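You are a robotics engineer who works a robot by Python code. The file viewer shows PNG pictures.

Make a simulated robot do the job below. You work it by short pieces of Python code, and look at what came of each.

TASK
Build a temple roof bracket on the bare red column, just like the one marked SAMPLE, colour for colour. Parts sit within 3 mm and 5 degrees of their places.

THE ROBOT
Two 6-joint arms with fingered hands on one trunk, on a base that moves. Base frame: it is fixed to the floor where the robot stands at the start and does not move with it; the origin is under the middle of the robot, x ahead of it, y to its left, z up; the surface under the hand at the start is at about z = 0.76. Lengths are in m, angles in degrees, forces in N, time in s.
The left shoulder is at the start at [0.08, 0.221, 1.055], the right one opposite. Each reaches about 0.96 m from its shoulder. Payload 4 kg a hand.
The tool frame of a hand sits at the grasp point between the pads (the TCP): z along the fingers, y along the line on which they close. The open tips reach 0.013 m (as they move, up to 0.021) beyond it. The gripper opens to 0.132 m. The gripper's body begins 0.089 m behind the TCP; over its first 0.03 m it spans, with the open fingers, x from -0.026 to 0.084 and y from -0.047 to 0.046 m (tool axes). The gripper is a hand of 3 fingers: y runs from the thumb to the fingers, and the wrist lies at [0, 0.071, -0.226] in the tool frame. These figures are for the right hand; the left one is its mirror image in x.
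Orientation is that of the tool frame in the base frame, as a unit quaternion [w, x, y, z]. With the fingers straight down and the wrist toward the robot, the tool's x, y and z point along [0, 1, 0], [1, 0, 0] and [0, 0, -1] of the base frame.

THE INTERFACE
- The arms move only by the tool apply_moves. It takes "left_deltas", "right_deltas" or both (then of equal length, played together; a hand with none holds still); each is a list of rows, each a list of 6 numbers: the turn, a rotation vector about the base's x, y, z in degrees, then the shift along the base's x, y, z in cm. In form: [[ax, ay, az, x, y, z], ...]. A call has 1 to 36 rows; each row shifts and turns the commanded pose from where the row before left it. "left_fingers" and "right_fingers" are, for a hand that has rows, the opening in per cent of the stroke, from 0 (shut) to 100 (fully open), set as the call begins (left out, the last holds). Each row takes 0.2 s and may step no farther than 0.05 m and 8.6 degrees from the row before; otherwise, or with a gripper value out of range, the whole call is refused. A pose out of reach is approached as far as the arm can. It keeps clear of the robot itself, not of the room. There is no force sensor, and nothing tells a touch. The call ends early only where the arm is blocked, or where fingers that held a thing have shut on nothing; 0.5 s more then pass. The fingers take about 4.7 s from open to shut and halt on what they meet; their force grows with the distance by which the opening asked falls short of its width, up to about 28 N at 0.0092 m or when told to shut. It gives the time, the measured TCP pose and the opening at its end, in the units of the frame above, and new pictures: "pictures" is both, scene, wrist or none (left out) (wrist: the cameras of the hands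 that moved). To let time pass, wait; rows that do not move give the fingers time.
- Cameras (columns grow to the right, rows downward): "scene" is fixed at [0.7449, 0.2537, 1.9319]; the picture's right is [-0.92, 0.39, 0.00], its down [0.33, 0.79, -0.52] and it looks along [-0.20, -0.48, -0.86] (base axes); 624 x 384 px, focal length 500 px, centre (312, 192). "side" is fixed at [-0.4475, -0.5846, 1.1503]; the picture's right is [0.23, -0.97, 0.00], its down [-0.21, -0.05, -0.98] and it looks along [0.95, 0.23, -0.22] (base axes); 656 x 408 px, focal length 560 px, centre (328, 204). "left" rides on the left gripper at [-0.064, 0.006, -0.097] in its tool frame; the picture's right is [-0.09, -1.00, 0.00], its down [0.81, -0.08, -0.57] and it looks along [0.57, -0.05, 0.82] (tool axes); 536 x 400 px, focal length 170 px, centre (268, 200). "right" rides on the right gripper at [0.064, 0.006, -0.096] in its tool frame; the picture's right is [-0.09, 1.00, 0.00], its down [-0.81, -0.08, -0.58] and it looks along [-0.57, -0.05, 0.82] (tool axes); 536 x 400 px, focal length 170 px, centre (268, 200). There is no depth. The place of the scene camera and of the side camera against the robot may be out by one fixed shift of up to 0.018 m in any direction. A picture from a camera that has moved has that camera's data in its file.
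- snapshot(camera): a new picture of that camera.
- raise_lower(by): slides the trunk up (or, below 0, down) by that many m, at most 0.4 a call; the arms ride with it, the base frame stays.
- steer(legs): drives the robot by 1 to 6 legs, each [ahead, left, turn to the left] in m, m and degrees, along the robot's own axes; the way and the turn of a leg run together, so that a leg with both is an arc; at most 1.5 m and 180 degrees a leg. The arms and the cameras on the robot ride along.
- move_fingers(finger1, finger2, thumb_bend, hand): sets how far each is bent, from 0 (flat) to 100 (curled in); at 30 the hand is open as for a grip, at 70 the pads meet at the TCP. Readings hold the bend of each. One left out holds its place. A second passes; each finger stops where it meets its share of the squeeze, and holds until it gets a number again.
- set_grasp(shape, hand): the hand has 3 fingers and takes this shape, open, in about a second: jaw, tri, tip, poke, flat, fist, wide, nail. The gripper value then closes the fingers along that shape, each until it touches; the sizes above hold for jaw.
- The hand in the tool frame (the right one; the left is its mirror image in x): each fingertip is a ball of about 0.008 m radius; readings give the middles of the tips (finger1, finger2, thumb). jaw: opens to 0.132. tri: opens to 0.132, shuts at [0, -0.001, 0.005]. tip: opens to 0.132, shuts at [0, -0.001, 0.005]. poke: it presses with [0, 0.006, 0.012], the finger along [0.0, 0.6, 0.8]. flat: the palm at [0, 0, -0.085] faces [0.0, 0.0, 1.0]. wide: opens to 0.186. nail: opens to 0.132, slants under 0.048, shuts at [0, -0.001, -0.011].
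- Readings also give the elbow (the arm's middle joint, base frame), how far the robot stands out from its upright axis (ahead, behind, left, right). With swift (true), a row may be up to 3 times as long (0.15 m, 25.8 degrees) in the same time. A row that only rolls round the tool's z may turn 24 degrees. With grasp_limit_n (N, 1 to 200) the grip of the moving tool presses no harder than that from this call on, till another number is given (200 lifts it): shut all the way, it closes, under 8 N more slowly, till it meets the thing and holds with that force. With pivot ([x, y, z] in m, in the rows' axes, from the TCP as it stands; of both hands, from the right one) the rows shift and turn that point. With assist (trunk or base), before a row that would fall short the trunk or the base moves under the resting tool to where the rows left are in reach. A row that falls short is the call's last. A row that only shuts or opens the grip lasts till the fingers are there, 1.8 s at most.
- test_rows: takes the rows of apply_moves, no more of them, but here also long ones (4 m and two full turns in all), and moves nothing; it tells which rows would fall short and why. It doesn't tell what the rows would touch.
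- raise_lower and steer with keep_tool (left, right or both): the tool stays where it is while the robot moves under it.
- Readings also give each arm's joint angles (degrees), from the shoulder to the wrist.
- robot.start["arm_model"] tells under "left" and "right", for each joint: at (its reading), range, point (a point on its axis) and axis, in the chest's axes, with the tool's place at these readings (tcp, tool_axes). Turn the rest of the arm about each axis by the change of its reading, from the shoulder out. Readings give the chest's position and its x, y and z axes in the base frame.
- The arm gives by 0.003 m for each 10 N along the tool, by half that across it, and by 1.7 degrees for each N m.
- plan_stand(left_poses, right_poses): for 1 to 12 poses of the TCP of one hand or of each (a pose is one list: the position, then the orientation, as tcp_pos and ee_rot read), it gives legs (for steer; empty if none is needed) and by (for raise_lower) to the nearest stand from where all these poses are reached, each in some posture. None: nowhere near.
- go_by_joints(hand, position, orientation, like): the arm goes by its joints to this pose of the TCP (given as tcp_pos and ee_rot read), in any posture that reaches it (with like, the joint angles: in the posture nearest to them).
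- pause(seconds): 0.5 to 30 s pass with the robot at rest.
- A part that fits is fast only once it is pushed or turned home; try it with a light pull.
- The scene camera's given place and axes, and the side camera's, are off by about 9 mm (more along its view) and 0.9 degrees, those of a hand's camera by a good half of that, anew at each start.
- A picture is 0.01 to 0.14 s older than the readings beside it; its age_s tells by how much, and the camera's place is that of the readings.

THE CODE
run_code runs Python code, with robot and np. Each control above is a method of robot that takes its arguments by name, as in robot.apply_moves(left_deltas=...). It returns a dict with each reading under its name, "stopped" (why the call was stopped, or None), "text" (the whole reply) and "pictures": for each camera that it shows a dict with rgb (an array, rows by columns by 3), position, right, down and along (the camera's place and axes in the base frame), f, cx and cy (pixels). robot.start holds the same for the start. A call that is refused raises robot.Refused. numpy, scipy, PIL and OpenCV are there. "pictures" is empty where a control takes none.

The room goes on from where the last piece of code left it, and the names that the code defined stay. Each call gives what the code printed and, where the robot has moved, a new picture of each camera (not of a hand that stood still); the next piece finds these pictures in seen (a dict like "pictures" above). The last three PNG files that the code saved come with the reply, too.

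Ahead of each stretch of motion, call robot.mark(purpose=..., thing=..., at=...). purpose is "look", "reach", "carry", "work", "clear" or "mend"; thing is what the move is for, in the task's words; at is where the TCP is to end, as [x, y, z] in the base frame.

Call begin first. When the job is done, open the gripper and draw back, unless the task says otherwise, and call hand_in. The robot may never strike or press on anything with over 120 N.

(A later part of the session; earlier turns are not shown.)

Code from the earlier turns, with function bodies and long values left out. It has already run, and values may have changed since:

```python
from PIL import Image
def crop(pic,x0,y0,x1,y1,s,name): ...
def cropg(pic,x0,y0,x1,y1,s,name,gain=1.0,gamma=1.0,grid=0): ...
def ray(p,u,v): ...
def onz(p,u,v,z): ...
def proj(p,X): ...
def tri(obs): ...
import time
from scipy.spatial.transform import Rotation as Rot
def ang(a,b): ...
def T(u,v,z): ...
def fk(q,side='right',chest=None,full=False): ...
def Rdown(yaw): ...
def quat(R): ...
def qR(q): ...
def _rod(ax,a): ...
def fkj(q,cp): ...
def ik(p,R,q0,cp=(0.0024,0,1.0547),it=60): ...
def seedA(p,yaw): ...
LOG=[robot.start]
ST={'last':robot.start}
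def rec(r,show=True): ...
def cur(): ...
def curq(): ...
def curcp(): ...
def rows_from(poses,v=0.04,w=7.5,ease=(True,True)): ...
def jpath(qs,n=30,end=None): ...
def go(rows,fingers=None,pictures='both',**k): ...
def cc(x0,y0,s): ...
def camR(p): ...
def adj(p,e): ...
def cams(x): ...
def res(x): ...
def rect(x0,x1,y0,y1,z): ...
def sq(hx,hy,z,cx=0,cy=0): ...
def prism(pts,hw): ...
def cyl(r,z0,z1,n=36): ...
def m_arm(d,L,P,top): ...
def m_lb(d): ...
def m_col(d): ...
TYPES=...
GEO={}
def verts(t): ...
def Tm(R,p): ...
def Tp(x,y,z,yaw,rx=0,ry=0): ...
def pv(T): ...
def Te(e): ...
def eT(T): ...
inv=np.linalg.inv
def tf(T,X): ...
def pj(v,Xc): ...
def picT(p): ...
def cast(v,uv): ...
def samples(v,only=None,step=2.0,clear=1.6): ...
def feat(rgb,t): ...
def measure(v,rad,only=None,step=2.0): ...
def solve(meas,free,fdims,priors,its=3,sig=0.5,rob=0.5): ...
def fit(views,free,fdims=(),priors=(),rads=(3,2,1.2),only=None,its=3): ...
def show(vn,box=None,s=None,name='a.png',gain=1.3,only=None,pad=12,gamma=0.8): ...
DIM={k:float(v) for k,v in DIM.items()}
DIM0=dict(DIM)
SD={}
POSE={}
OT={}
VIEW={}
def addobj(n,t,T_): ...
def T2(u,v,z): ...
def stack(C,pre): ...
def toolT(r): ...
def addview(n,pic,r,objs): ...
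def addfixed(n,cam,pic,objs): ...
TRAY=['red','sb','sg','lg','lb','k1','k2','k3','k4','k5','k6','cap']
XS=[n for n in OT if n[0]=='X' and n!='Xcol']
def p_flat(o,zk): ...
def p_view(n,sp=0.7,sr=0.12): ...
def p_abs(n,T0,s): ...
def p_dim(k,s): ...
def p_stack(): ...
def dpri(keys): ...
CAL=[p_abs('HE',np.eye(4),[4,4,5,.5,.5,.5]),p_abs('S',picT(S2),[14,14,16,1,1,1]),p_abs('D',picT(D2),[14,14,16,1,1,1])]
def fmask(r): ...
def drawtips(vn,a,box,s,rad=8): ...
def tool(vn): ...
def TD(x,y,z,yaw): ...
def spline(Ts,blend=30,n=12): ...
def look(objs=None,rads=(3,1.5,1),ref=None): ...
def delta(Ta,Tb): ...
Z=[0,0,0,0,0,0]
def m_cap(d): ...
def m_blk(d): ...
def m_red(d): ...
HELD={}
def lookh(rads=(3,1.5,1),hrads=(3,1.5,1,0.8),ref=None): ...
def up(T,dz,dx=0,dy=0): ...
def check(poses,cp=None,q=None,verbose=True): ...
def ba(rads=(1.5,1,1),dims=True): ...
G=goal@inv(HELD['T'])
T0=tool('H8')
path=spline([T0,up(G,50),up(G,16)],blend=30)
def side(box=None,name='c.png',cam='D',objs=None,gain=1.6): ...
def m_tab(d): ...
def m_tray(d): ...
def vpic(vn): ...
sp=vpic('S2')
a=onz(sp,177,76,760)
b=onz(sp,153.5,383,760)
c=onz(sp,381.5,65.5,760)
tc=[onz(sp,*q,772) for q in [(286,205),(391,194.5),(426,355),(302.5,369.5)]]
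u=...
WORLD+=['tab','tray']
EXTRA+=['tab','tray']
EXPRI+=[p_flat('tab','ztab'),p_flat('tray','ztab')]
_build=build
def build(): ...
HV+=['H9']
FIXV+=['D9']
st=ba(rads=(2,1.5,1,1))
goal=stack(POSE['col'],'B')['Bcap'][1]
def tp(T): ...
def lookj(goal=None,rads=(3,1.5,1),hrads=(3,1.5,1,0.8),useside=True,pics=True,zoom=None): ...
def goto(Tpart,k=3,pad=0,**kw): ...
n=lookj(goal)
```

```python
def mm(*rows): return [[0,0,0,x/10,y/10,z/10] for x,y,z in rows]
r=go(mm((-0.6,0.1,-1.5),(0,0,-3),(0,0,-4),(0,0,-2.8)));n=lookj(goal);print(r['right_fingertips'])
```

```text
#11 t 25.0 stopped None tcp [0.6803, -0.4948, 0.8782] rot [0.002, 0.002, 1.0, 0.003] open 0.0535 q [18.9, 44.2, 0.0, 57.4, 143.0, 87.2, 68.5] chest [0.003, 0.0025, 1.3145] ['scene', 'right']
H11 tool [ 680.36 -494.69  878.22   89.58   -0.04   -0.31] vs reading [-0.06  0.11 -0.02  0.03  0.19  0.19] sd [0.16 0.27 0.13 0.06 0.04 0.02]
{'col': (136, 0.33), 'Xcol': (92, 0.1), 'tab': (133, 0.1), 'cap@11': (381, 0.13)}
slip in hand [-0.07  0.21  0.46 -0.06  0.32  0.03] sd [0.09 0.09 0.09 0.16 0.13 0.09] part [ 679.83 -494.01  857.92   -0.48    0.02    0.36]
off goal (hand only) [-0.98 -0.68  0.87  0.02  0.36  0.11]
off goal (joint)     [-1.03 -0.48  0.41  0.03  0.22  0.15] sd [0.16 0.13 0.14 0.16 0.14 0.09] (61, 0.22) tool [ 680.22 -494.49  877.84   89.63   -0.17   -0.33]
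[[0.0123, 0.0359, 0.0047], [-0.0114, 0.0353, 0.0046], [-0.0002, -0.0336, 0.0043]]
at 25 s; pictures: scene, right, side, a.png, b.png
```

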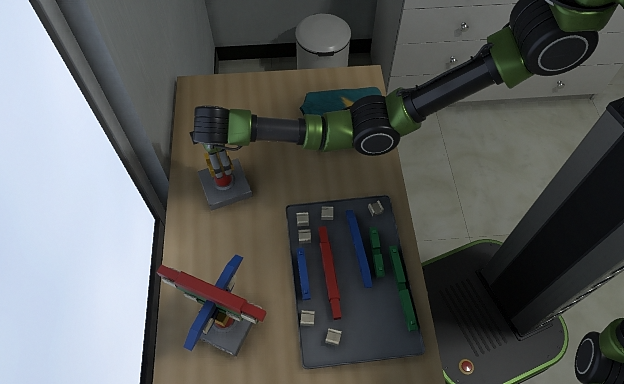

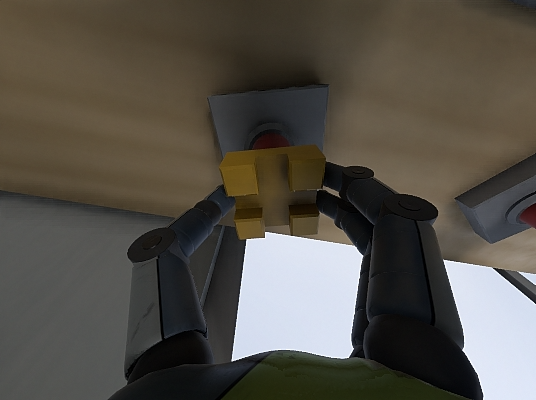

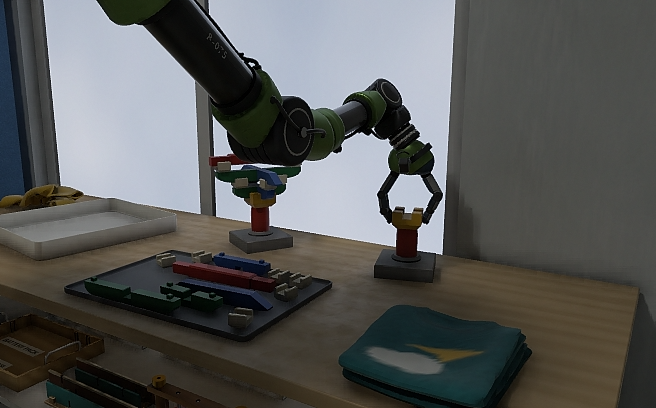

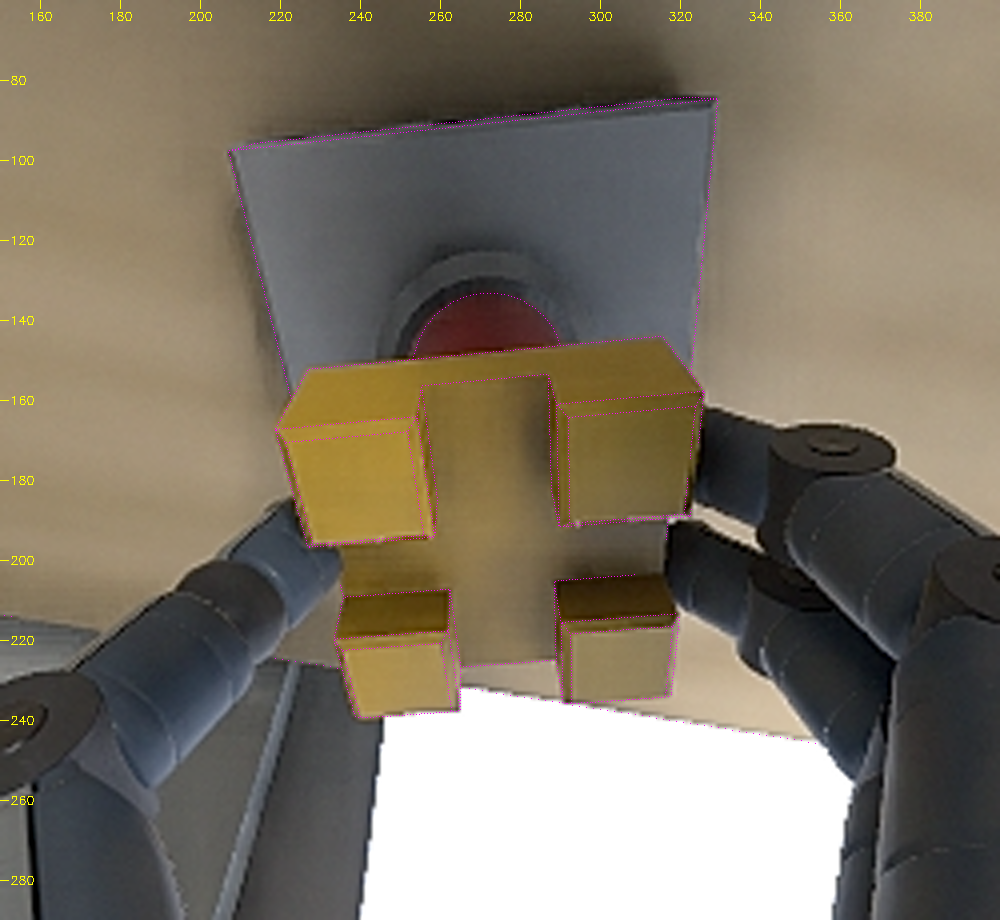

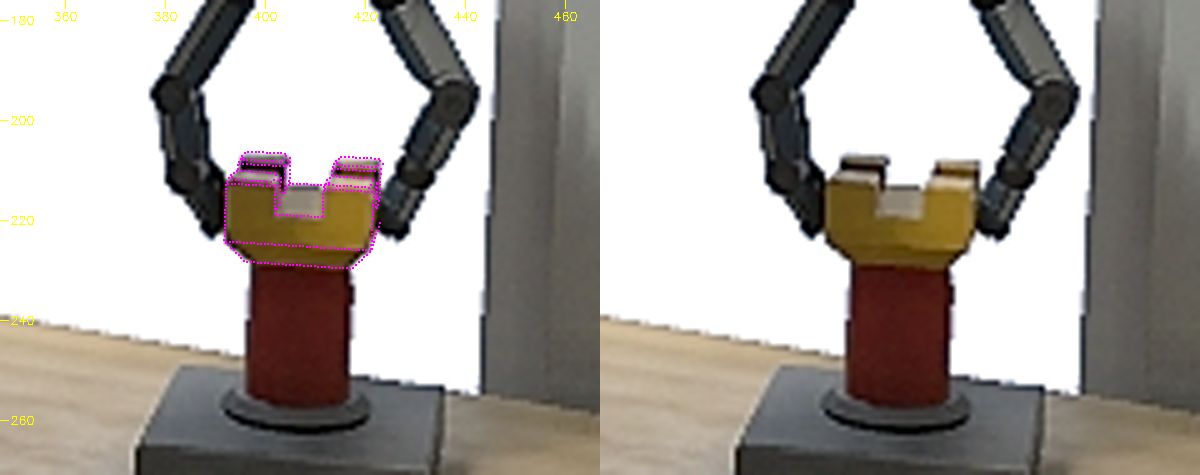

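```python
def release(name,pct,rise=None,press=0,pad=2):
    """let go of the held part; it becomes a part of the standing world"""
    T0=tool(ST['view']);addobj(name,HELD['type'],POSE[HELD['obj']].copy());WORLD.append(name);BUILT.append(name)
    if press: go(mm((0,0,-press)),pictures=None)
    robot.mark(purpose='clear',thing=HELD['label'],at=list(T0[:3,3]/1000+[0,0,(rise or 0)/1000]));HELD.clear()
    rows=[Z]*pad+(rows_from(spline([T0,up(T0,rise)]),v=0.02) if rise else [])
    return go(rows,fingers=pct)
BUILT=[];HELD['label']='yellow cap block'
r=release('Bcap',56,rise=38,press=1.0,pad=3)
def lookb(new,goal=None,useside=True):
    n=look(ref=[o for o in WORLD if o not in new]);i=len(LOG)-1;k='D%d'%i
    addfixed(k,'D',robot.snapshot(camera='side')['pictures']['side'],VIEW[n]['objs']);VIEW[k]['skip']=[x for x in VIEW[k]['objs'] if x not in BUILT]
    P0={o:POSE[o].copy() for o in new}
    st=fit([n,k] if useside else [n],[n]+new,[],[p_view(n)]+[p_abs(o,POSE[o],[2,2,2,2,2,2]) for o in new],rads=(2.5,1.5,1))
    nom=stack(POSE['col'],'B')
    for o in new: print(o,'moved',eT(inv(P0[o])@POSE[o]).round(2),'off nominal',offn(o),'sd',SD[o].round(2),st.get((n,o)),st.get((k,o)))
    print('tool',tp(tool(n)))
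    show(n,(130,40,420,290),3,name='a.png');box=(345,135,470,250)
    Image.fromarray(np.hstack([show(k,box,5,None,1.6),cropg(VIEW[k],*box,5,None,1.6,0.8)])).save('b.png');return n
def near(T,Tref):
    c=[T@Tp(0,0,0,a) for a in (0,180)];return min(c,key=lambda X:np.linalg.norm(eT(inv(Tref)@X)[3:]))
def offn(o):
    """offset from the nominal place, in the column's axes"""
    N=near(stack(POSE['col'],'B')[o][1],POSE[o]);R=POSE['col'][:3,:3]
    return np.r_[R.T@(POSE[o][:3,3]-N[:3,3]),R.T@np.degrees(Rot.from_matrix(POSE[o][:3,:3]@N[:3,:3].T).as_rotvec())].round(2)
n=lookb(['Bcap'])
def spheres(op):
    y=op/2+8.5;S_=[]
    for x,s,z,nm in ((12,1,5,'f1'),(-12,1,5,'f2'),(0,-1,4.3,'th')):
        a=np.radians(46-0.22*op);tip=np.array([x,s*y,z]);j=tip+25*np.array([0,s*np.sin(a),-np.cos(a)]);kn=np.array([x,s*(52+0.13*op),-48]);bs=np.array([x,s*32,-88])
        S_+=[(nm,tip+(j-tip)*t,8.2) for t in np.linspace(0,1,9)]+[(nm,j+(kn-j)*t,10+2*t) for t in np.linspace(0,1,6)]+[(nm,kn+(bs-kn)*t,12) for t in np.linspace(0,1,5)]
    S_+=[('palm',np.array([0,y_,-115]),30) for y_ in (-18,18)]+[('cam',np.array([70,0,-105]),22),('cam',np.array([50,-20,-130]),22),('wrist',np.array([0,71,-226]),65),('wrist',np.array([0,25,-170]),42)]
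    return S_
def clearance(T_,op,objs=None):
    S_=spheres(op);C=tf(T_,np.array([s[1] for s in S_]));Rr=np.array([s[2] for s in S_]);out={}
    for o in objs or WORLD:
        g=GEO[OT[o]];X=tf(inv(POSE[o]),C);dmin=np.full(len(X),1e9)
        for sol,pl in zip(g['sol'],g['PL']):
            d=np.maximum((X@pl[:,:3].T+pl[:,3]).max(1),np.linalg.norm(np.maximum(0,np.maximum(sol.min(0)-X,X-sol.max(0))),axis=1));dmin=np.minimum(dmin,d)
        k=(dmin-Rr).argmin();out[o]=(round(float((dmin-Rr)[k]),1),S_[k][0])
    return dict(sorted(out.items(),key=lambda kv:kv[1][0])[:5])
def grasp(o,along,h,yaw_near,across=0):
    """tool pose with the tips' middles h above the part's underside"""
    c=pv(POSE[o]);p=tf(POSE[o],[along,across,h+4.7]);y=min([c[3]+90,c[3]-90],key=lambda a:abs((a-yaw_near+180)%360-180));return TD(*p,y)
for al in (26,-26,-30,-34):
    for op in (22,26): print(al,op,clearance(grasp('sg',al,22,162),op))
```

```text
#12 t 25.4 stopped None tcp [0.6803, -0.4949, 0.8781] rot [0.002, 0.002, 1.0, 0.003] open 0.0535 q [18.9, 44.3, 0.0, 57.3, 143.0, 87.1, 68.5] chest [0.0029, 0.0026, 1.3145] []
#13 t 28.1 stopped None tcp [0.6809, -0.4958, 0.9128] rot [0.001, 0.002, 1.0, 0.004] open 0.0721 q [19.1, 45.3, 0.0, 61.6, 143.1, 91.3, 65.2] chest [0.0034, 0.0019, 1.3144] ['scene', 'right']
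H13 tool [ 680.42 -495.93  913.45   89.81   -0.23   -0.43] vs reading [ 0.47 -0.13 -0.66  0.02 -0.12 -0.04] sd [0.17 0.23 0.16 0.04 0.03 0.01]
{'col': (151, 0.24), 'Xcol': (121, 0.09), 'Xsg': (5, 0.06), 'tab': (156, 0.08), 'tray': (39, 0.1)}
Bcap moved [ 0.2   0.15 -0.66 -0.09  0.01 -0.01] off nominal [-0.83 -0.33 -0.25 -0.06  0.23  0.14] sd [0.17 0.17 0.15 0.28 0.18 0.13] (280, 0.14) (60, 0.14)
tool [ 680.4  -495.94  913.48   89.81   -0.24   -0.43]
26 22 {'lb': (-3.8, 'th'), 'lg': (-0.9, 'f1'), 'sg': (2.2, 'th'), 'tray': (14.2, 'f1'), 'tab': (17.9, 'f1')}
26 26 {'lb': (-5.3, 'th'), 'lg': (-1.8, 'f1'), 'sg': (4.2, 'th'), 'tray': (14.2, 'f1'), 'tab': (17.9, 'f1')}
-26 22 {'lg': (0.2, 'f2'), 'lb': (0.2, 'th'), 'sg': (2.2, 'th'), 'tray': (14.2, 'f1'), 'tab': (17.9, 'f1')}
-26 26 {'lb': (-1.0, 'th'), 'lg': (-0.9, 'f2'), 'sg': (4.2, 'th'), 'tray': (14.2, 'f1'), 'tab': (17.9, 'f1')}
-30 22 {'lb': (0.5, 'th'), 'sg': (2.2, 'th'), 'lg': (3.1, 'f2'), 'tray': (14.2, 'f1'), 'tab': (17.9, 'f1')}
-30 26 {'lb': (-0.7, 'th'), 'lg': (2.4, 'f2'), 'sg': (4.2, 'th'), 'tray': (14.2, 'f1'), 'tab': (17.9, 'f1')}
-34 22 {'lb': (0.8, 'th'), 'sg': (2.2, 'th'), 'lg': (6.6, 'f2'), 'tray': (14.2, 'f1'), 'tab': (17.8, 'f1')}
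-34 26 {'lb': (-0.4, 'th'), 'sg': (4.2, 'th'), 'lg': (6.0, 'f2'), 'tray': (14.2, 'f1'), 'tab': (17.8, 'f1')}
at 28 s; pictures: scene, right, side, a.png, b.png
```

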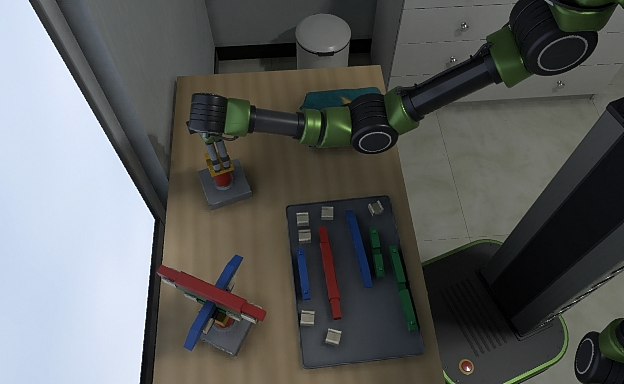

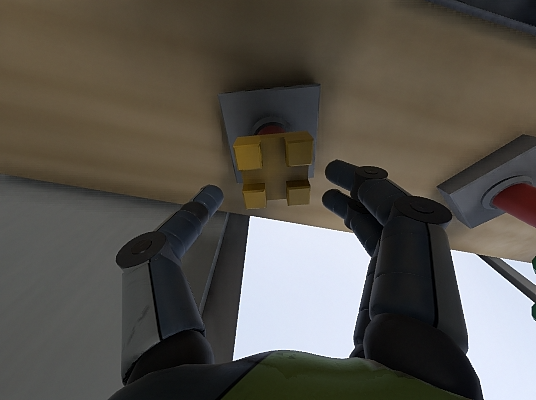

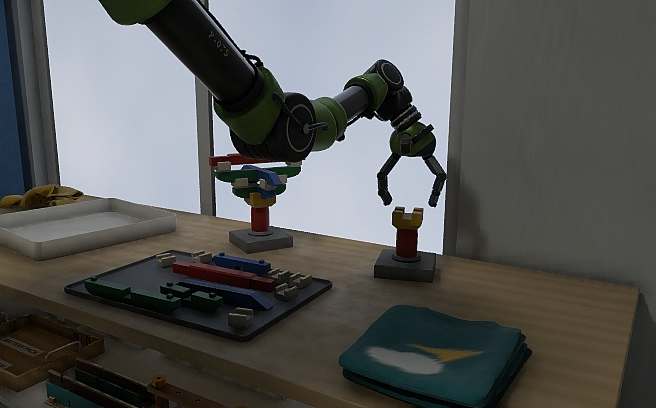

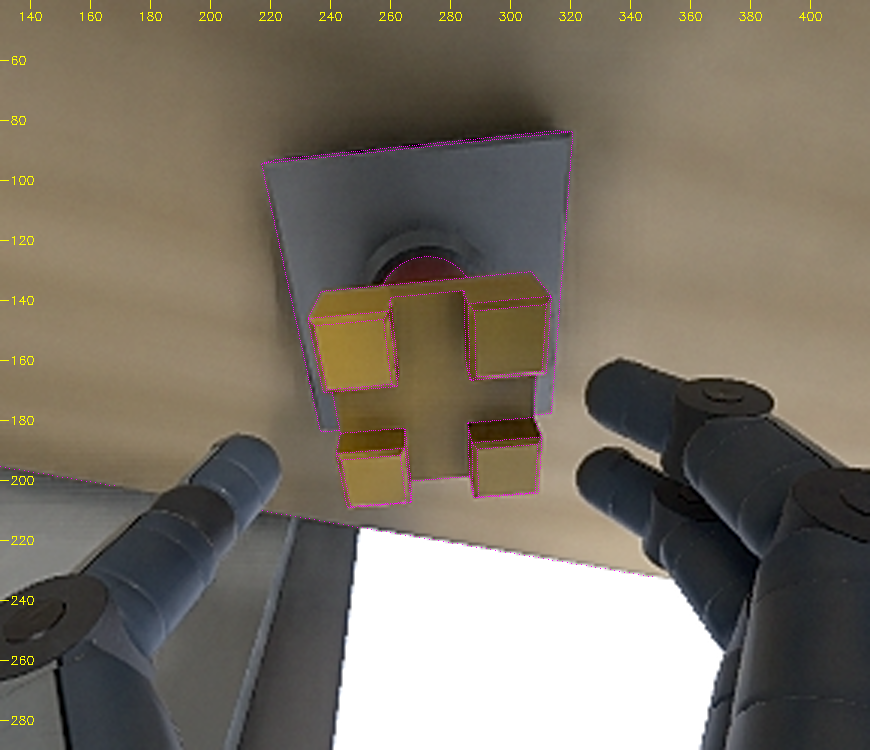

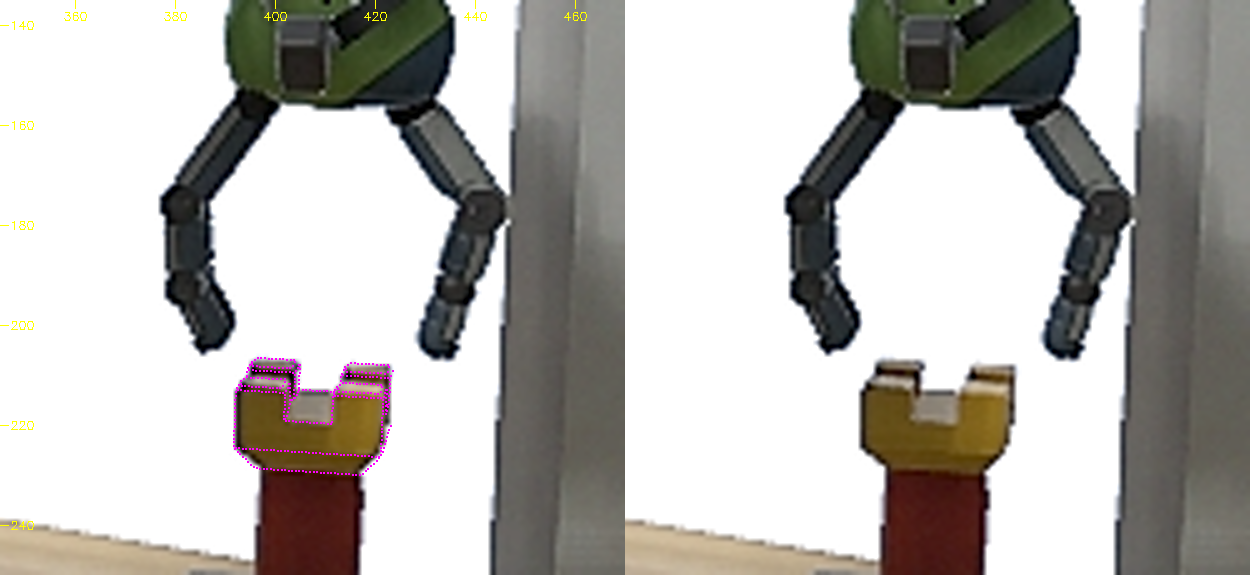

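```python
def p_level(o): return ([o],lambda:POSE[o][2,:2]/0.001)
EXTRA+=['Bcap'];EXPRI+=[p_level('Bcap')];HV+=['H13'];FIXV+=['D13']
def run(Ts,blend=40,v=0.045,w=7.8,fingers=None,**kw):
    path=spline(Ts,blend);check(path);rows=rows_from(path,v=v,w=w)
    t=robot.test_rows(right_deltas=rows[:36])['text'];print(len(rows),t.split('\n')[0]);assert t.startswith('every'),t
    return go(rows,fingers=fingers,**kw)
G=grasp('sg',-31,22,162);print(tp(G))
robot.mark(purpose='reach',thing='short green arm',at=list(G[:3,3]/1000))
T0=tool(ST['view']);M=TD(640,-450,930,98)
r=run([T0,M,up(G,75),up(G,24)],blend=45,fingers=17.5)
n=look();print(eT(inv(G)@tool(n)),r['right_fingertips']);show(n)
cropg(robot.snapshot(camera='side')['pictures']['side'],130,170,290,330,6,'b.png',1.8,.8,10);
```

```text
[ 385.26 -180.28  791.71  161.55   -0.      0.  ]
bad 0 of 56 min [-15. -19.  61. 143.  78.  25.] max [ 19.  46. 136. 162.  98.  65.] end [-15. -19. 131. 159.  78.  31.]
13 every row is in reach
#14 t 31.6 stopped None tcp [0.3845, -0.1792, 0.8152] rot [-0.002, -0.585, 0.811, 0.002] open 0.0234 q [-14.9, -19.0, 0.0, 131.1, 158.9, 78.1, 31.3] chest [0.0009, 0.0014, 1.3149] ['scene', 'right']
H14 tool [ 383.64 -179.72  815.21  161.55    0.16   -0.13] vs reading [ 0.77  0.65 -0.01  0.19  0.1   0.06] sd [0.04 0.05 0.04 0.02 0.01 0.01]
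{'red': (241, 0.12), 'sb': (185, 0.06), 'sg': (222, 0.13), 'lg': (118, 0.29), 'lb': (343, 0.2), 'k1': (131, 0.18), 'k2': (206, 0.14), 'k3': (350, 0.21), 'k4': (240, 0.2), 'k6': (3, 0.32), 'Xcol': (204, 0.17), 'Xsg': (1, 0.33), 'tray': (201, 0.48)}
[ -0.0156   1.706  -23.4979  -0.1326   0.1554   0.0052] [[0.0117, 0.0202, 0.0047], [-0.0126, 0.0208, 0.0046], [-0.0005, -0.0209, 0.0038]]
at 32 s; pictures: scene, right, side, a.png, b.png
```

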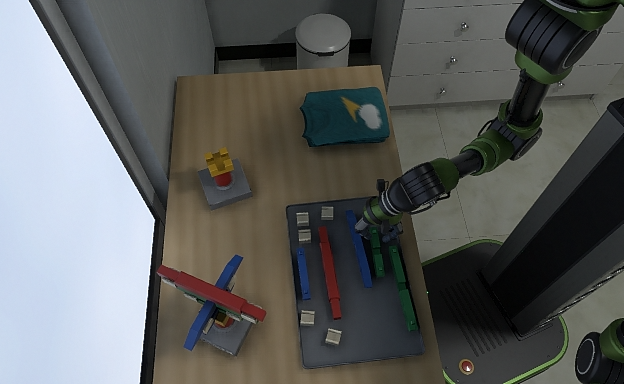

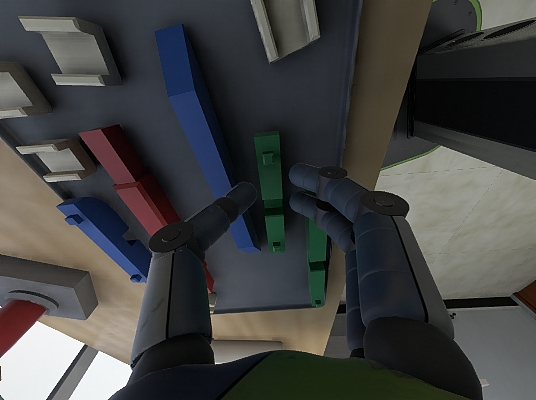

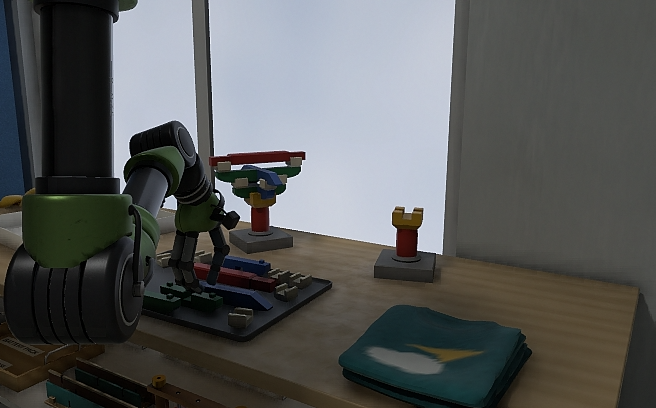

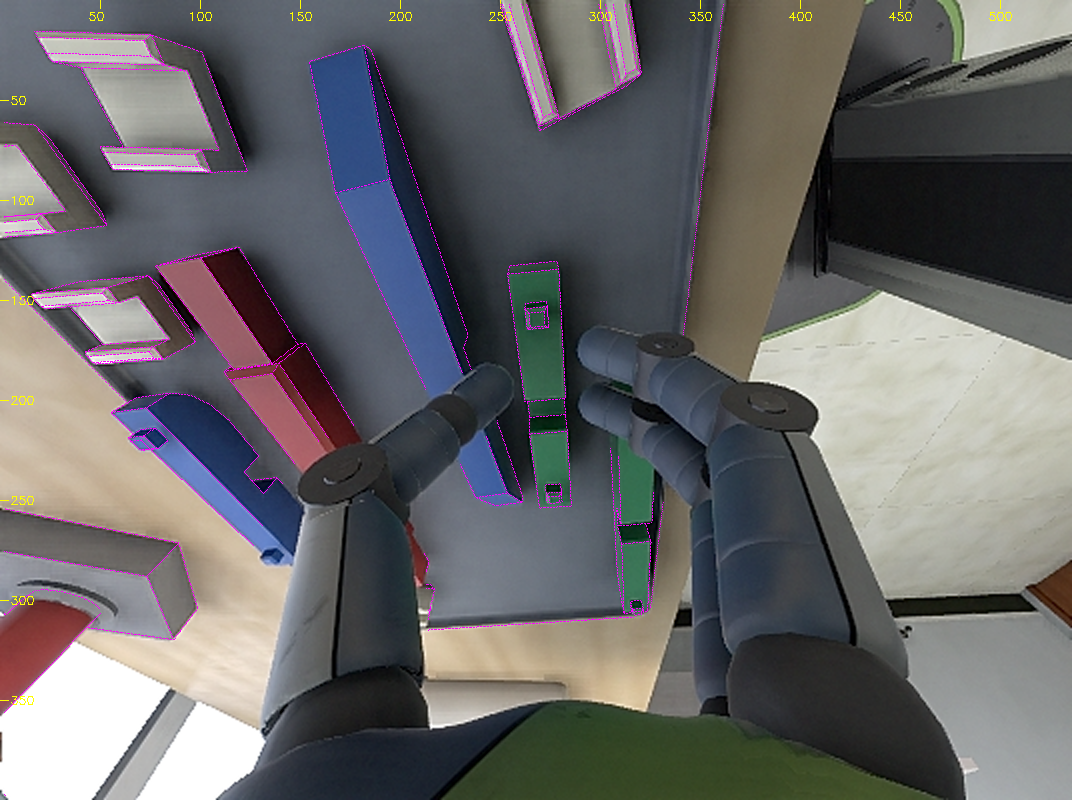

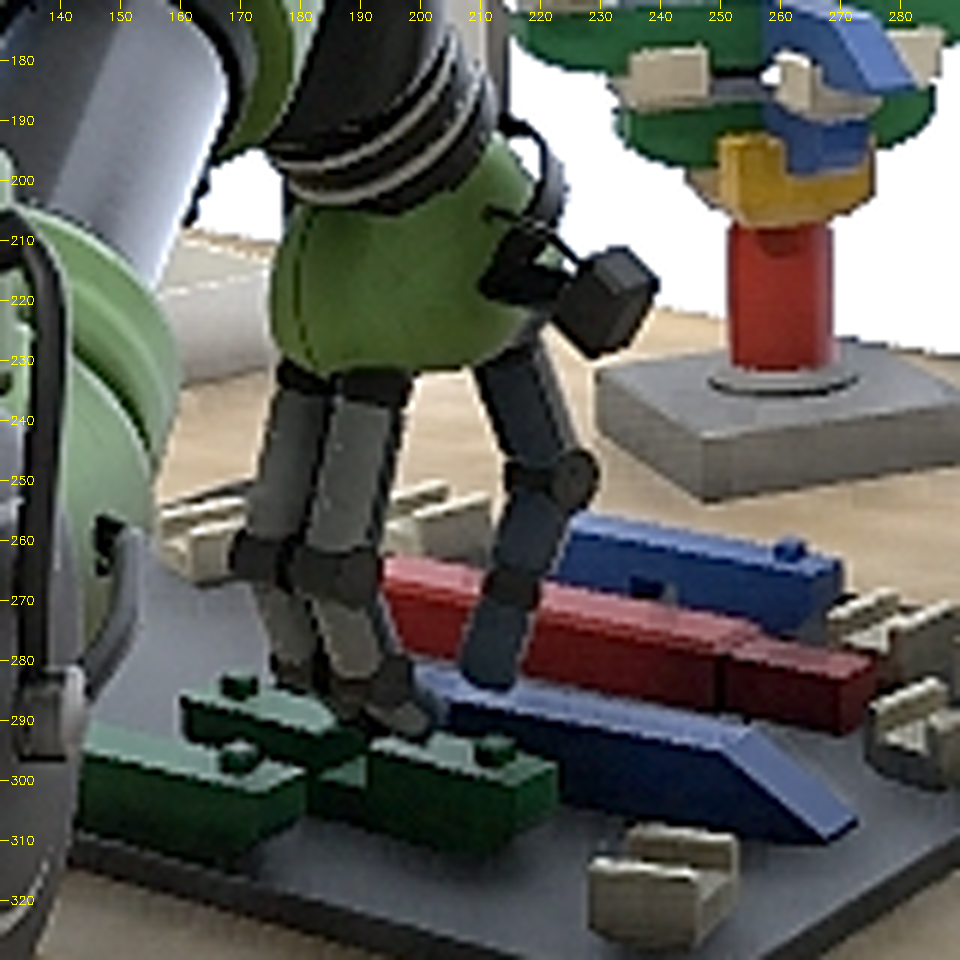

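```python
HV+=['H14'];t0=time.time();st=ba();print(time.time()-t0)
for o in TRAY+['Bcap']: print(o,pv(POSE[o]).round(2))
print(offn('Bcap'))
for n_ in HV: print(n_,eT(inv(VIEW[n_]['given']@POSE['HE'])@POSE[n_]).round(2),eT(inv(VIEW[n_]['tool'])@tool(n_)).round(2))
box=(190,120,360,260);Image.fromarray(drawtips('H14',show('H14',box,6,None),box,6)).save('a.png')
show('H14',(0,0,140,200),5,name='b.png')
G=grasp('sg',-31,22,162);print(eT(inv(G)@tool('H14')))
```

```text
{'cW': 58.24, 'cB': 42.55, 'cT': 9.87, 'cF': 22.21, 'cH': 35.13, 'cS': 18.95, 'cC': 1.42, 'cCz': 1.44, 'aW': 18.25, 'aH': 26.0, 'aN': 19.17, 'aD': 13.16, 'az1': 13.93, 'ax2': 5.81, 'az2': 7.11, 'ax3': 15.03, 'az3': 2.49, 'ax4': 28.16, 'pW': 8.03, 'pC': 1.31, 'pH': 6.95, 'sL': 130.24, 'sP': 50.03, 'gL': 210.11, 'gP': 89.98, 'bT': 148.02, 'bL': 216.33, 'bZ': 5.71, 'kL': 30.27, 'kW': 30.17, 'kT': 5.01, 'kF': 14.18, 'kH': 23.12, 'kS': 18.89, 'kC': 1.35, 'kCz': 1.4, 'kI': 3.96, 'rM': 148.39, 'rL': 236.33, 'rH': 23.37, 'rE': 19.44, 'rZ': -0.17, 'rW': 26.23, 'rw': 18.38, 'oW': 116.58, 'oP': 26.11, 'oD': 30.0, 'oE': 4.4, 'oR': 21.23, 'oH': 96.17, 'tW': 14.46, 'tH': 9.27, 'tC': 1.03, 'ztray': 764.74, 'ztab': 760.62, 'bias_h': -0.09, 'bias_h_k': -0.02, 'bias_h_o': -0.05, 'bias_f': -0.08, 'bias_f_k': 0.02, 'bias_f_o': -0.02, 'rC': 3.0, 'TD': 643.71, 'yL': 416.86, 'yW': 277.33, 'yH': 12.64, 'yT': 3.0}
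HE [-3.4205  1.5937 -4.4652  0.2584  0.0189 -0.0306] [0.3896 0.8136 1.0246 0.0424 0.0562 0.0689] col [ 680.8638 -493.0398  760.6013   -0.6217   -0.0065    0.0027]
7.753393650054932
red [ 523.13 -152.26  764.99   75.06   -0.03   -0.01]
sb [ 584.89 -168.31  764.68   74.62   -0.      0.01]
sg [ 395.02 -150.64  764.73   71.57   -0.      0.  ]
lg [379.58 -44.88 764.73  75.53   0.     0.  ]
lb [ 428.54 -184.82  764.73   77.76   -0.01    0.  ]
k1 [ 528.71 -308.67  764.71  -19.35   -0.     -0.  ]
k2 [ 542.79 -261.41  764.69  -19.22   -0.     -0.  ]
k3 [ 462.75 -300.19  764.73  -24.79    0.      0.  ]
k4 [ 340.19 -263.7   764.75   87.82    0.      0.  ]
k5 [617.45 -65.07 764.73 -27.73   0.    -0.  ]
k6 [579.89  -2.08 764.72 -38.43   0.    -0.  ]
cap [476.51   8.8  764.71  44.43   0.     0.  ]
Bcap [ 680.06 -493.26  856.52   -0.42   -0.      0.01]
[-0.81 -0.24 -0.25  0.    0.01  0.2 ]
H0 [-0.1   0.05  0.01  0.03 -0.07 -0.02] [ 0.38 -0.18  0.33  0.06 -0.04 -0.03]
H2 [-0.14 -0.51 -0.23  0.15  0.05 -0.08] [-0.33 -0.52 -0.5   0.02  0.08 -0.03]
H3 [ 1.03 -0.15  0.24 -0.01 -0.    0.03] [-0.06 -0.58 -0.41 -0.04  0.14 -0.  ]
H4 [-0.54 -0.52  0.15 -0.09 -0.01 -0.04] [-0.09  0.24  0.57  0.05 -0.02  0.02]
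H5 [-0.59  0.7   0.59  0.1   0.14  0.04] [-0.82 -0.13  0.39 -0.13 -0.05 -0.01]
H6 [ 0.41 -0.28 -0.42 -0.06  0.07  0.06] [ 0.44  0.52 -0.36 -0.05 -0.1   0.  ]
H8 [-0.03  1.04 -0.31 -0.01  0.12  0.04] [-0.96 -0.15  0.53  0.06  0.05  0.01]
H9 [ 0.24 -1.53  0.43  0.07 -0.17 -0.14] [-0.71 -0.4  -0.24  0.04  0.01  0.1 ]
H13 [ 0.26  0.44 -0.18 -0.05 -0.02  0.12] [ 0.44 -0.15 -0.53  0.02 -0.12 -0.03]
H14 [ 0.15 -0.41 -0.74 -0.01  0.04 -0.01] [ 0.59  0.35 -0.25  0.05  0.04  0.03]
[  0.0128   1.2977 -24.019   -0.2661   0.0907  -0.0063]
at 32 s; pictures: a.png, b.png
```

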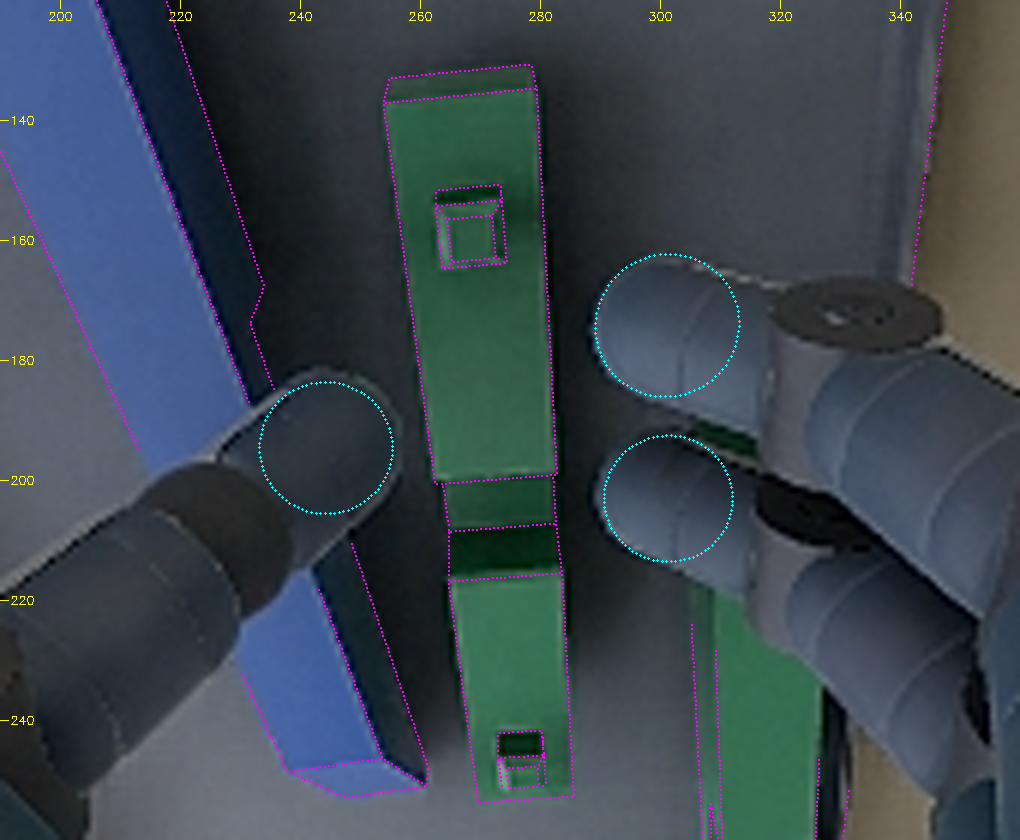

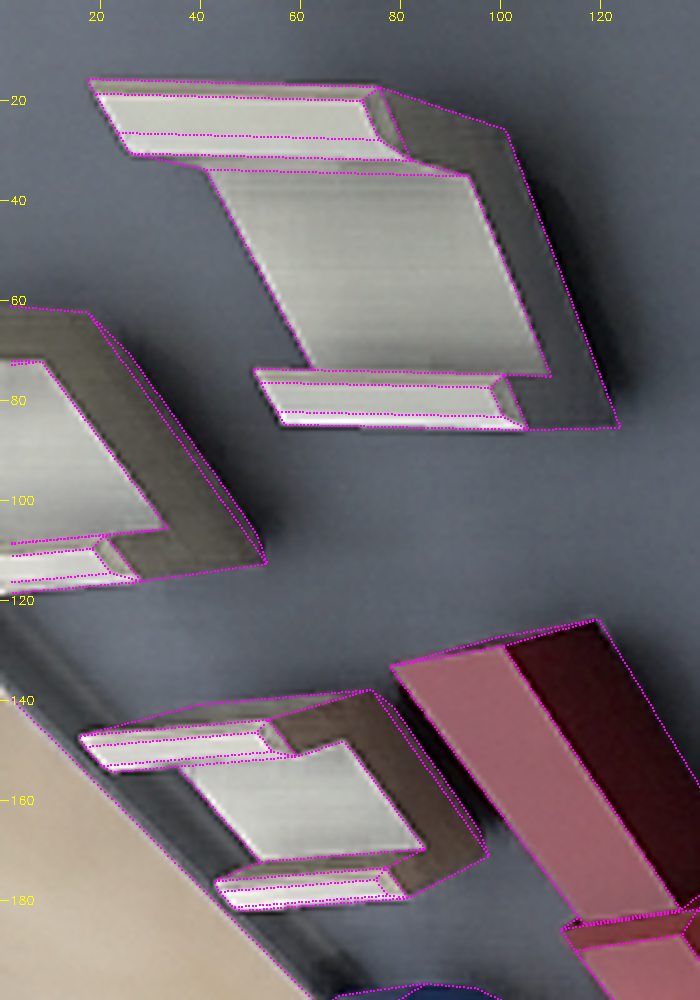

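```python
def descend(G,v=0.012,**kw):
    return go(rows_from(spline([tool(ST['view']),G]),v=v),**kw)
def grip(o,label,G=None,force=12):
    d=Z if G is None else delta(tool(ST['view']),G)
    r=go([d,Z] if G is not None else [Z,Z],fingers=0,grasp_limit_n=force);print(r['right_fingertips'])
    WORLD.remove(o);i=len(LOG)-1;oo='%s@%d'%(o,i);addobj(oo,OT[o],POSE[o].copy())
    n=look(WORLD+[oo],ref=WORLD)
    st=fit([n],[oo],[],[p_abs(oo,POSE[oo],[3,3,3,4,4,4])],only=[oo],rads=(4,2.5,1.5,1,0.8))
    HELD.update(name=o,type=OT[o],T=inv(tool(n))@POSE[oo],obj=oo,label=label)
    print('moved',eT(inv(POSE[o])@POSE[oo]).round(2),'sd',SD[oo].round(2),st,'tcp in part',tf(inv(POSE[oo]),tool(n)[:3,3]).round(1));show(n,(150,60,400,300),4,name='a.png');return n
G=grasp('sg',-31,21.3,162)@Tp(0,0.7,0,0)
r=descend(G);n=look();e=eT(inv(G)@tool(n));print(e)
assert np.abs(e[:3]).max()<1.5
n=grip('sg','short green arm')
```

```text
#15 t 32.8 stopped None tcp [0.3858, -0.182, 0.7894] rot [0.004, -0.585, 0.811, 0.0] open 0.0234 q [-14.3, -20.2, 0.0, 127.6, 158.8, 73.0, 32.8] chest [0.0008, 0.0014, 1.3149] ['scene', 'right']
H15 tool [ 385.13 -181.35  790.19  161.57   -0.27    0.15] vs reading [-0.41  0.83 -0.79 -0.11  0.1   0.04] sd [0.03 0.03 0.03 0.01 0.01 0.01]
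{'red': (253, 0.15), 'sb': (223, 0.06), 'sg': (242, 0.13), 'lg': (135, 0.17), 'lb': (388, 0.08), 'k1': (31, 0.09), 'k2': (205, 0.12), 'k3': (354, 0.12), 'k4': (257, 0.1), 'k6': (1, 0.16), 'Xcol': (172, 0.11), 'tray': (174, 0.27)}
[ 1.2662 -1.0326  0.5459  0.1542 -0.2712  0.0051]
#16 t 33.9 stopped None tcp [0.3858, -0.1819, 0.7894] rot [0.004, -0.585, 0.811, 0.0] open 0.0154 q [-14.4, -20.2, 0.0, 127.6, 158.8, 73.0, 32.8] chest [0.0009, 0.0014, 1.3149] ['scene', 'right']
[[0.0125, 0.0141, 0.005], [-0.0113, 0.0145, 0.0057], [-0.0001, -0.0148, 0.0029]]
H16 tool [ 385.2  -181.32  790.04  161.59   -0.26    0.19] vs reading [-0.36  0.75 -0.64 -0.08  0.11  0.02] sd [0.03 0.03 0.03 0.01 0.01 0.01]
{'red': (274, 0.15), 'sb': (233, 0.07), 'lg': (113, 0.17), 'lb': (383, 0.08), 'k1': (31, 0.11), 'k2': (206, 0.12), 'k3': (356, 0.13), 'k4': (257, 0.09), 'Xcol': (173, 0.12), 'tray': (159, 0.28)}
moved [-0.16 -0.63  0.62 -2.33  0.5   0.27] sd [0.23 0.22 0.24 0.49 0.18 0.06] {('H16', 'sg@16'): (203, 0.13)} tcp in part [-32.3  -0.6  24.4]
at 34 s; pictures: scene, right, side, a.png
```

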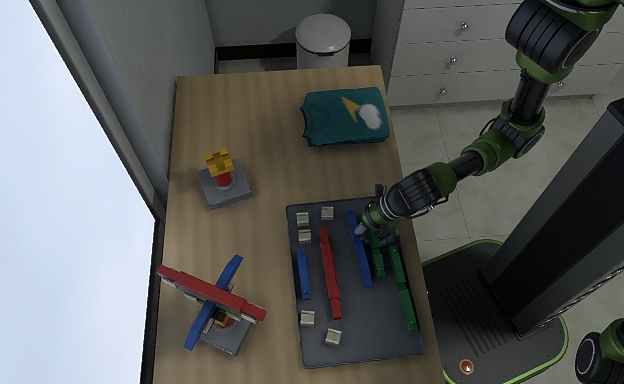

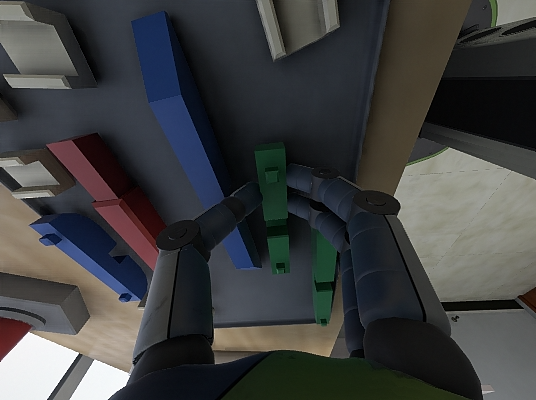

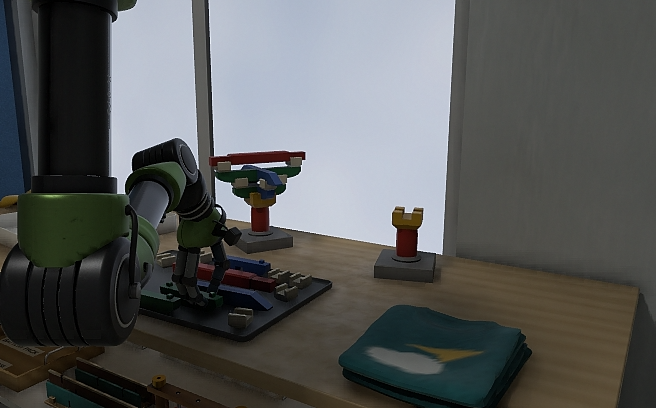

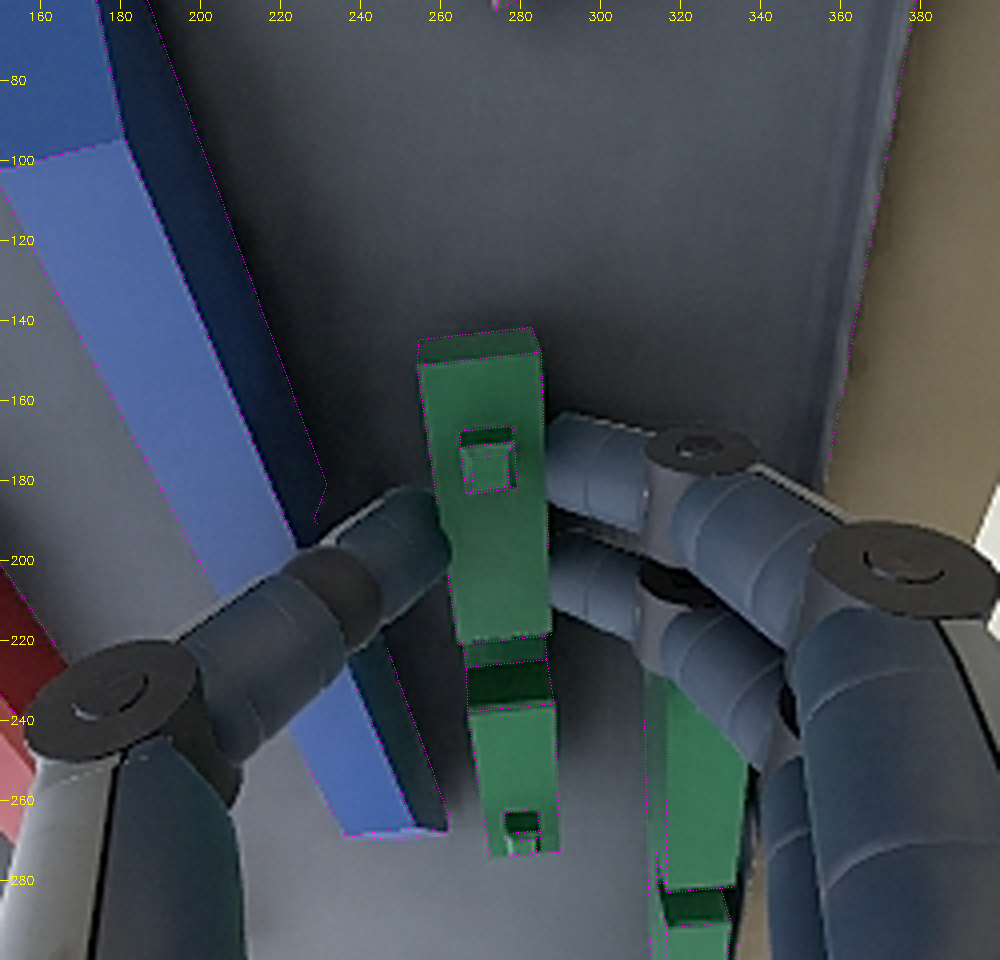

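```python
def level(T):
    c=pv(T);return Tp(*c[:4])
def goalfor(N,yaw):
    """of the two equal ways round, the one that gives the tool about this yaw"""
    c=[N@Tp(0,0,0,a) for a in (0,180)];return min(c,key=lambda X:abs((tp(X@inv(HELD['T']))[3]-yaw+180)%360-180))
goal=goalfor(level(POSE['Bcap'])@Tp(0,0,DIM['cF'],90),180);G=goal@inv(HELD['T']);print(tp(G),clearance(G,12))
def preview(qa,qb,n=11):
    cp=curcp();pa=fkj(qa,cp)[0];pb=fkj(qb,cp)[0];e=(pb-pa)/np.linalg.norm(pb-pa)
    for s in np.linspace(0,1,n):
        p,R,_,Pp=fkj(qa+(qb-qa)*s,cp);t=np.clip((p-pa)@e,0,np.linalg.norm(pb-pa));T_=Tm(R,p*1000)
        zl=tf(T_@HELD['T'],GEO[HELD['type']]['V'])[:,2].min() if HELD else 0
        print(round(s,1),(p*1000).round(),'dev',round(np.linalg.norm(p-pa-t*e),3),'tilt',round(np.degrees(np.arccos(np.clip(-R[2,2],-1,1)))),'part low',round(zl),list(clearance(T_,20).items())[:2])
T0=tool(ST['view']);A=up(T0,70);B=up(G,60)
qa,ok=ik(A[:3,3]/1000,A[:3,:3],curq(),curcp());qb,ok2=ik(B[:3,3]/1000,B[:3,:3],[30,42,72,20,-78,152],curcp());print(qa,qb,ok,ok2)
preview(qa,qb)
```

```text
[ 680.42 -525.54  903.13  179.33   -0.76   -2.14] {'Bcap': (-1.0, 'f2'), 'col': (27.9, 'f2'), 'tab': (129.7, 'th'), 'tray': (222.3, 'f2'), 'k1': (242.3, 'f2')}
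[-14.2252 -16.2494 136.6607 159.7483  85.3502  27.9294] [ 29.6981  45.6969  69.2088  17.9827 -81.4982 153.9494] True True
0.0 [ 385. -181.  860.] dev 0.0 tilt 0 part low 835 [('lg', (56.4, 'f2')), ('lb', (58.8, 'th'))]
0.1 [ 498. -229.  893.] dev 0.055 tilt 22 part low 866 [('red', (85.2, 'f1')), ('lb', (94.5, 'f1'))]
0.2 [ 589. -278.  953.] dev 0.102 tilt 42 part low 927 [('Xlb', (126.7, 'f2')), ('sb', (137.4, 'f2'))]
0.3 [ 659. -311. 1023.] dev 0.157 tilt 61 part low 1000 [('Xlb', (110.9, 'f2')), ('Xkd', (154.7, 'f2'))]
0.4 [ 714. -322. 1081.] dev 0.214 tilt 73 part low 1063 [('Xlb', (138.9, 'f2')), ('Xkd', (166.4, 'f2'))]
0.5 [ 759. -320. 1110.] dev 0.255 tilt 78 part low 1096 [('Xlb', (146.3, 'f2')), ('Xred', (163.0, 'f2'))]
0.6 [ 795. -323. 1102.] dev 0.267 tilt 73 part low 1076 [('Xlb', (144.2, 'f2')), ('Xred', (145.9, 'f2'))]
0.7 [ 813. -345. 1065.] dev 0.244 tilt 60 part low 1029 [('Xred', (135.8, 'f2')), ('Xkf', (140.2, 'f2'))]
0.8 [ 802. -394. 1015.] dev 0.187 tilt 41 part low 978 [('Bcap', (123.9, 'f1')), ('col', (159.6, 'f1'))]
0.9 [ 757. -459.  975.] dev 0.102 tilt 20 part low 943 [('Bcap', (70.6, 'f2')), ('col', (106.0, 'f1'))]
1.0 [ 680. -526.  963.] dev 0.0 tilt 2 part low 939 [('Bcap', (58.4, 'th')), ('col', (86.4, 'f2'))]
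at 34 s; pictures: none, as the robot has not moved
```

```python
def flip_path(T0,A,B,seed,E=None,lag=0.0,lift=0.0,n=40,pre=()):
    cp=curcp();qa,ok=ik(A[:3,3]/1000,A[:3,:3],curq(),cp);qb,ok2=ik(B[:3,3]/1000,B[:3,:3],seed,cp);assert ok and ok2
    Ts=[];Q=[]
    for s in np.linspace(0,1,n):
        sa=s-lag*np.sin(np.pi*s)/np.pi;q=qa+(qb-qa)*np.r_[s,sa,sa,s,s,s];q[1]+=lift*np.sin(np.pi*s);p,R=fkj(q,cp)[:2];Ts.append(Tm(R,p*1000));Q.append(q)
    def seg(a,b): return [Tm(R,p*1000) for p,R in spline([a,b],n=max(2,int(np.linalg.norm(a[:3,3]-b[:3,3])/12)+1))]
    W=[T0]+list(pre)+[A];Ts=sum([seg(a,b)[:-1] for a,b in zip(W[:-1],W[1:])],[])+Ts+(seg(B,E)[1:] if E is not None else [])
    Pp=np.array([t[:3,3] for t in Ts])
    for _ in range(2): Pp[1:-1]=(Pp[:-2]+2*Pp[1:-1]+Pp[2:])/4
    return [(p/1000,t[:3,:3]) for p,t in zip(Pp,Ts)],np.array(Q)
def partclear(T_):
    g=GEO[HELD['type']];V=g['V'];E=g['E'];X=np.vstack([V[E[:,0]]*(1-t)+V[E[:,1]]*t for t in np.linspace(0,1,8)]);X=tf(T_@HELD['T'],X);out={}
    for o in WORLD:
        g=GEO[OT[o]];Y=tf(inv(POSE[o]),X)
        out[o]=min(np.maximum((Y@pl[:,:3].T+pl[:,3]).max(1),np.where(((Y<s.min(0))|(Y>s.max(0))).any(1),np.linalg.norm(np.maximum(0,np.maximum(s.min(0)-Y,Y-s.max(0))),axis=1),-99)).min() for s,pl in zip(g['sol'],g['PL']))
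    k=min(out,key=out.get);return k,round(float(out[k]),1)
def audit(path,op,every=4):
    for p,R in path[::every]+[path[-1]]:
        T_=Tm(R,p*1000);print((p*1000).round(),'tilt',round(np.degrees(np.arccos(np.clip(-R[2,2],-1,1)))),list(clearance(T_,op).items())[0],partclear(T_) if HELD else '')
path,Q=flip_path(T0,up(T0,55),up(G,65),[30,42,72,20,-78,152],E=up(G,24),lag=0.6)
audit(path,15);rows=rows_from(path,v=0.045,w=8.0);print(len(rows));print(robot.test_rows(right_deltas=rows[:36])['text'])
```

```text
[ 385. -181.  790.] tilt 0 ('lb', (1.8, 'th')) ('tray', 0.5)
[ 394. -186.  843.] tilt 0 ('lb', (40.1, 'th')) ('lb', 28.2)
[ 476. -233.  885.] tilt 22 ('lb', (80.3, 'f1')) ('red', 71.9)
[ 547. -280.  947.] tilt 44 ('k2', (134.9, 'f1')) ('Xlb', 101.0)
[ 600. -306. 1014.] tilt 62 ('Xlb', (141.7, 'f2')) ('Xlb', 110.8)
[ 645. -309. 1064.] tilt 74 ('Xlb', (147.2, 'f2')) ('Xlb', 135.4)
[ 689. -302. 1081.] tilt 77 ('Xlb', (144.0, 'f2')) ('Xlb', 123.5)
[ 731. -305. 1062.] tilt 70 ('Xlb', (119.2, 'f2')) ('Xlb', 89.5)
[ 760. -333. 1021.] tilt 56 ('Xlb', (119.6, 'f2')) ('Xlb', 55.7)
[ 761. -392.  979.] tilt 36 ('Bcap', (88.5, 'f1')) ('Xlb', 87.6)
[ 727. -468.  960.] tilt 14 ('Bcap', (51.0, 'f2')) ('Bcap', 44.0)
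[ 682. -524.  953.] tilt 2 ('Bcap', (48.5, 'th')) ('Bcap', 37.2)
[ 680. -526.  927.] tilt 2 ('Bcap', (22.6, 'th')) ('Bcap', 11.1)
28
every row is in reach
right fingertips at the last pose, as now bent (base frame): [[0.665, -0.535, 0.922], [0.666, -0.511, 0.922], [0.695, -0.524, 0.923]]
at 34 s; pictures: scene, side
```

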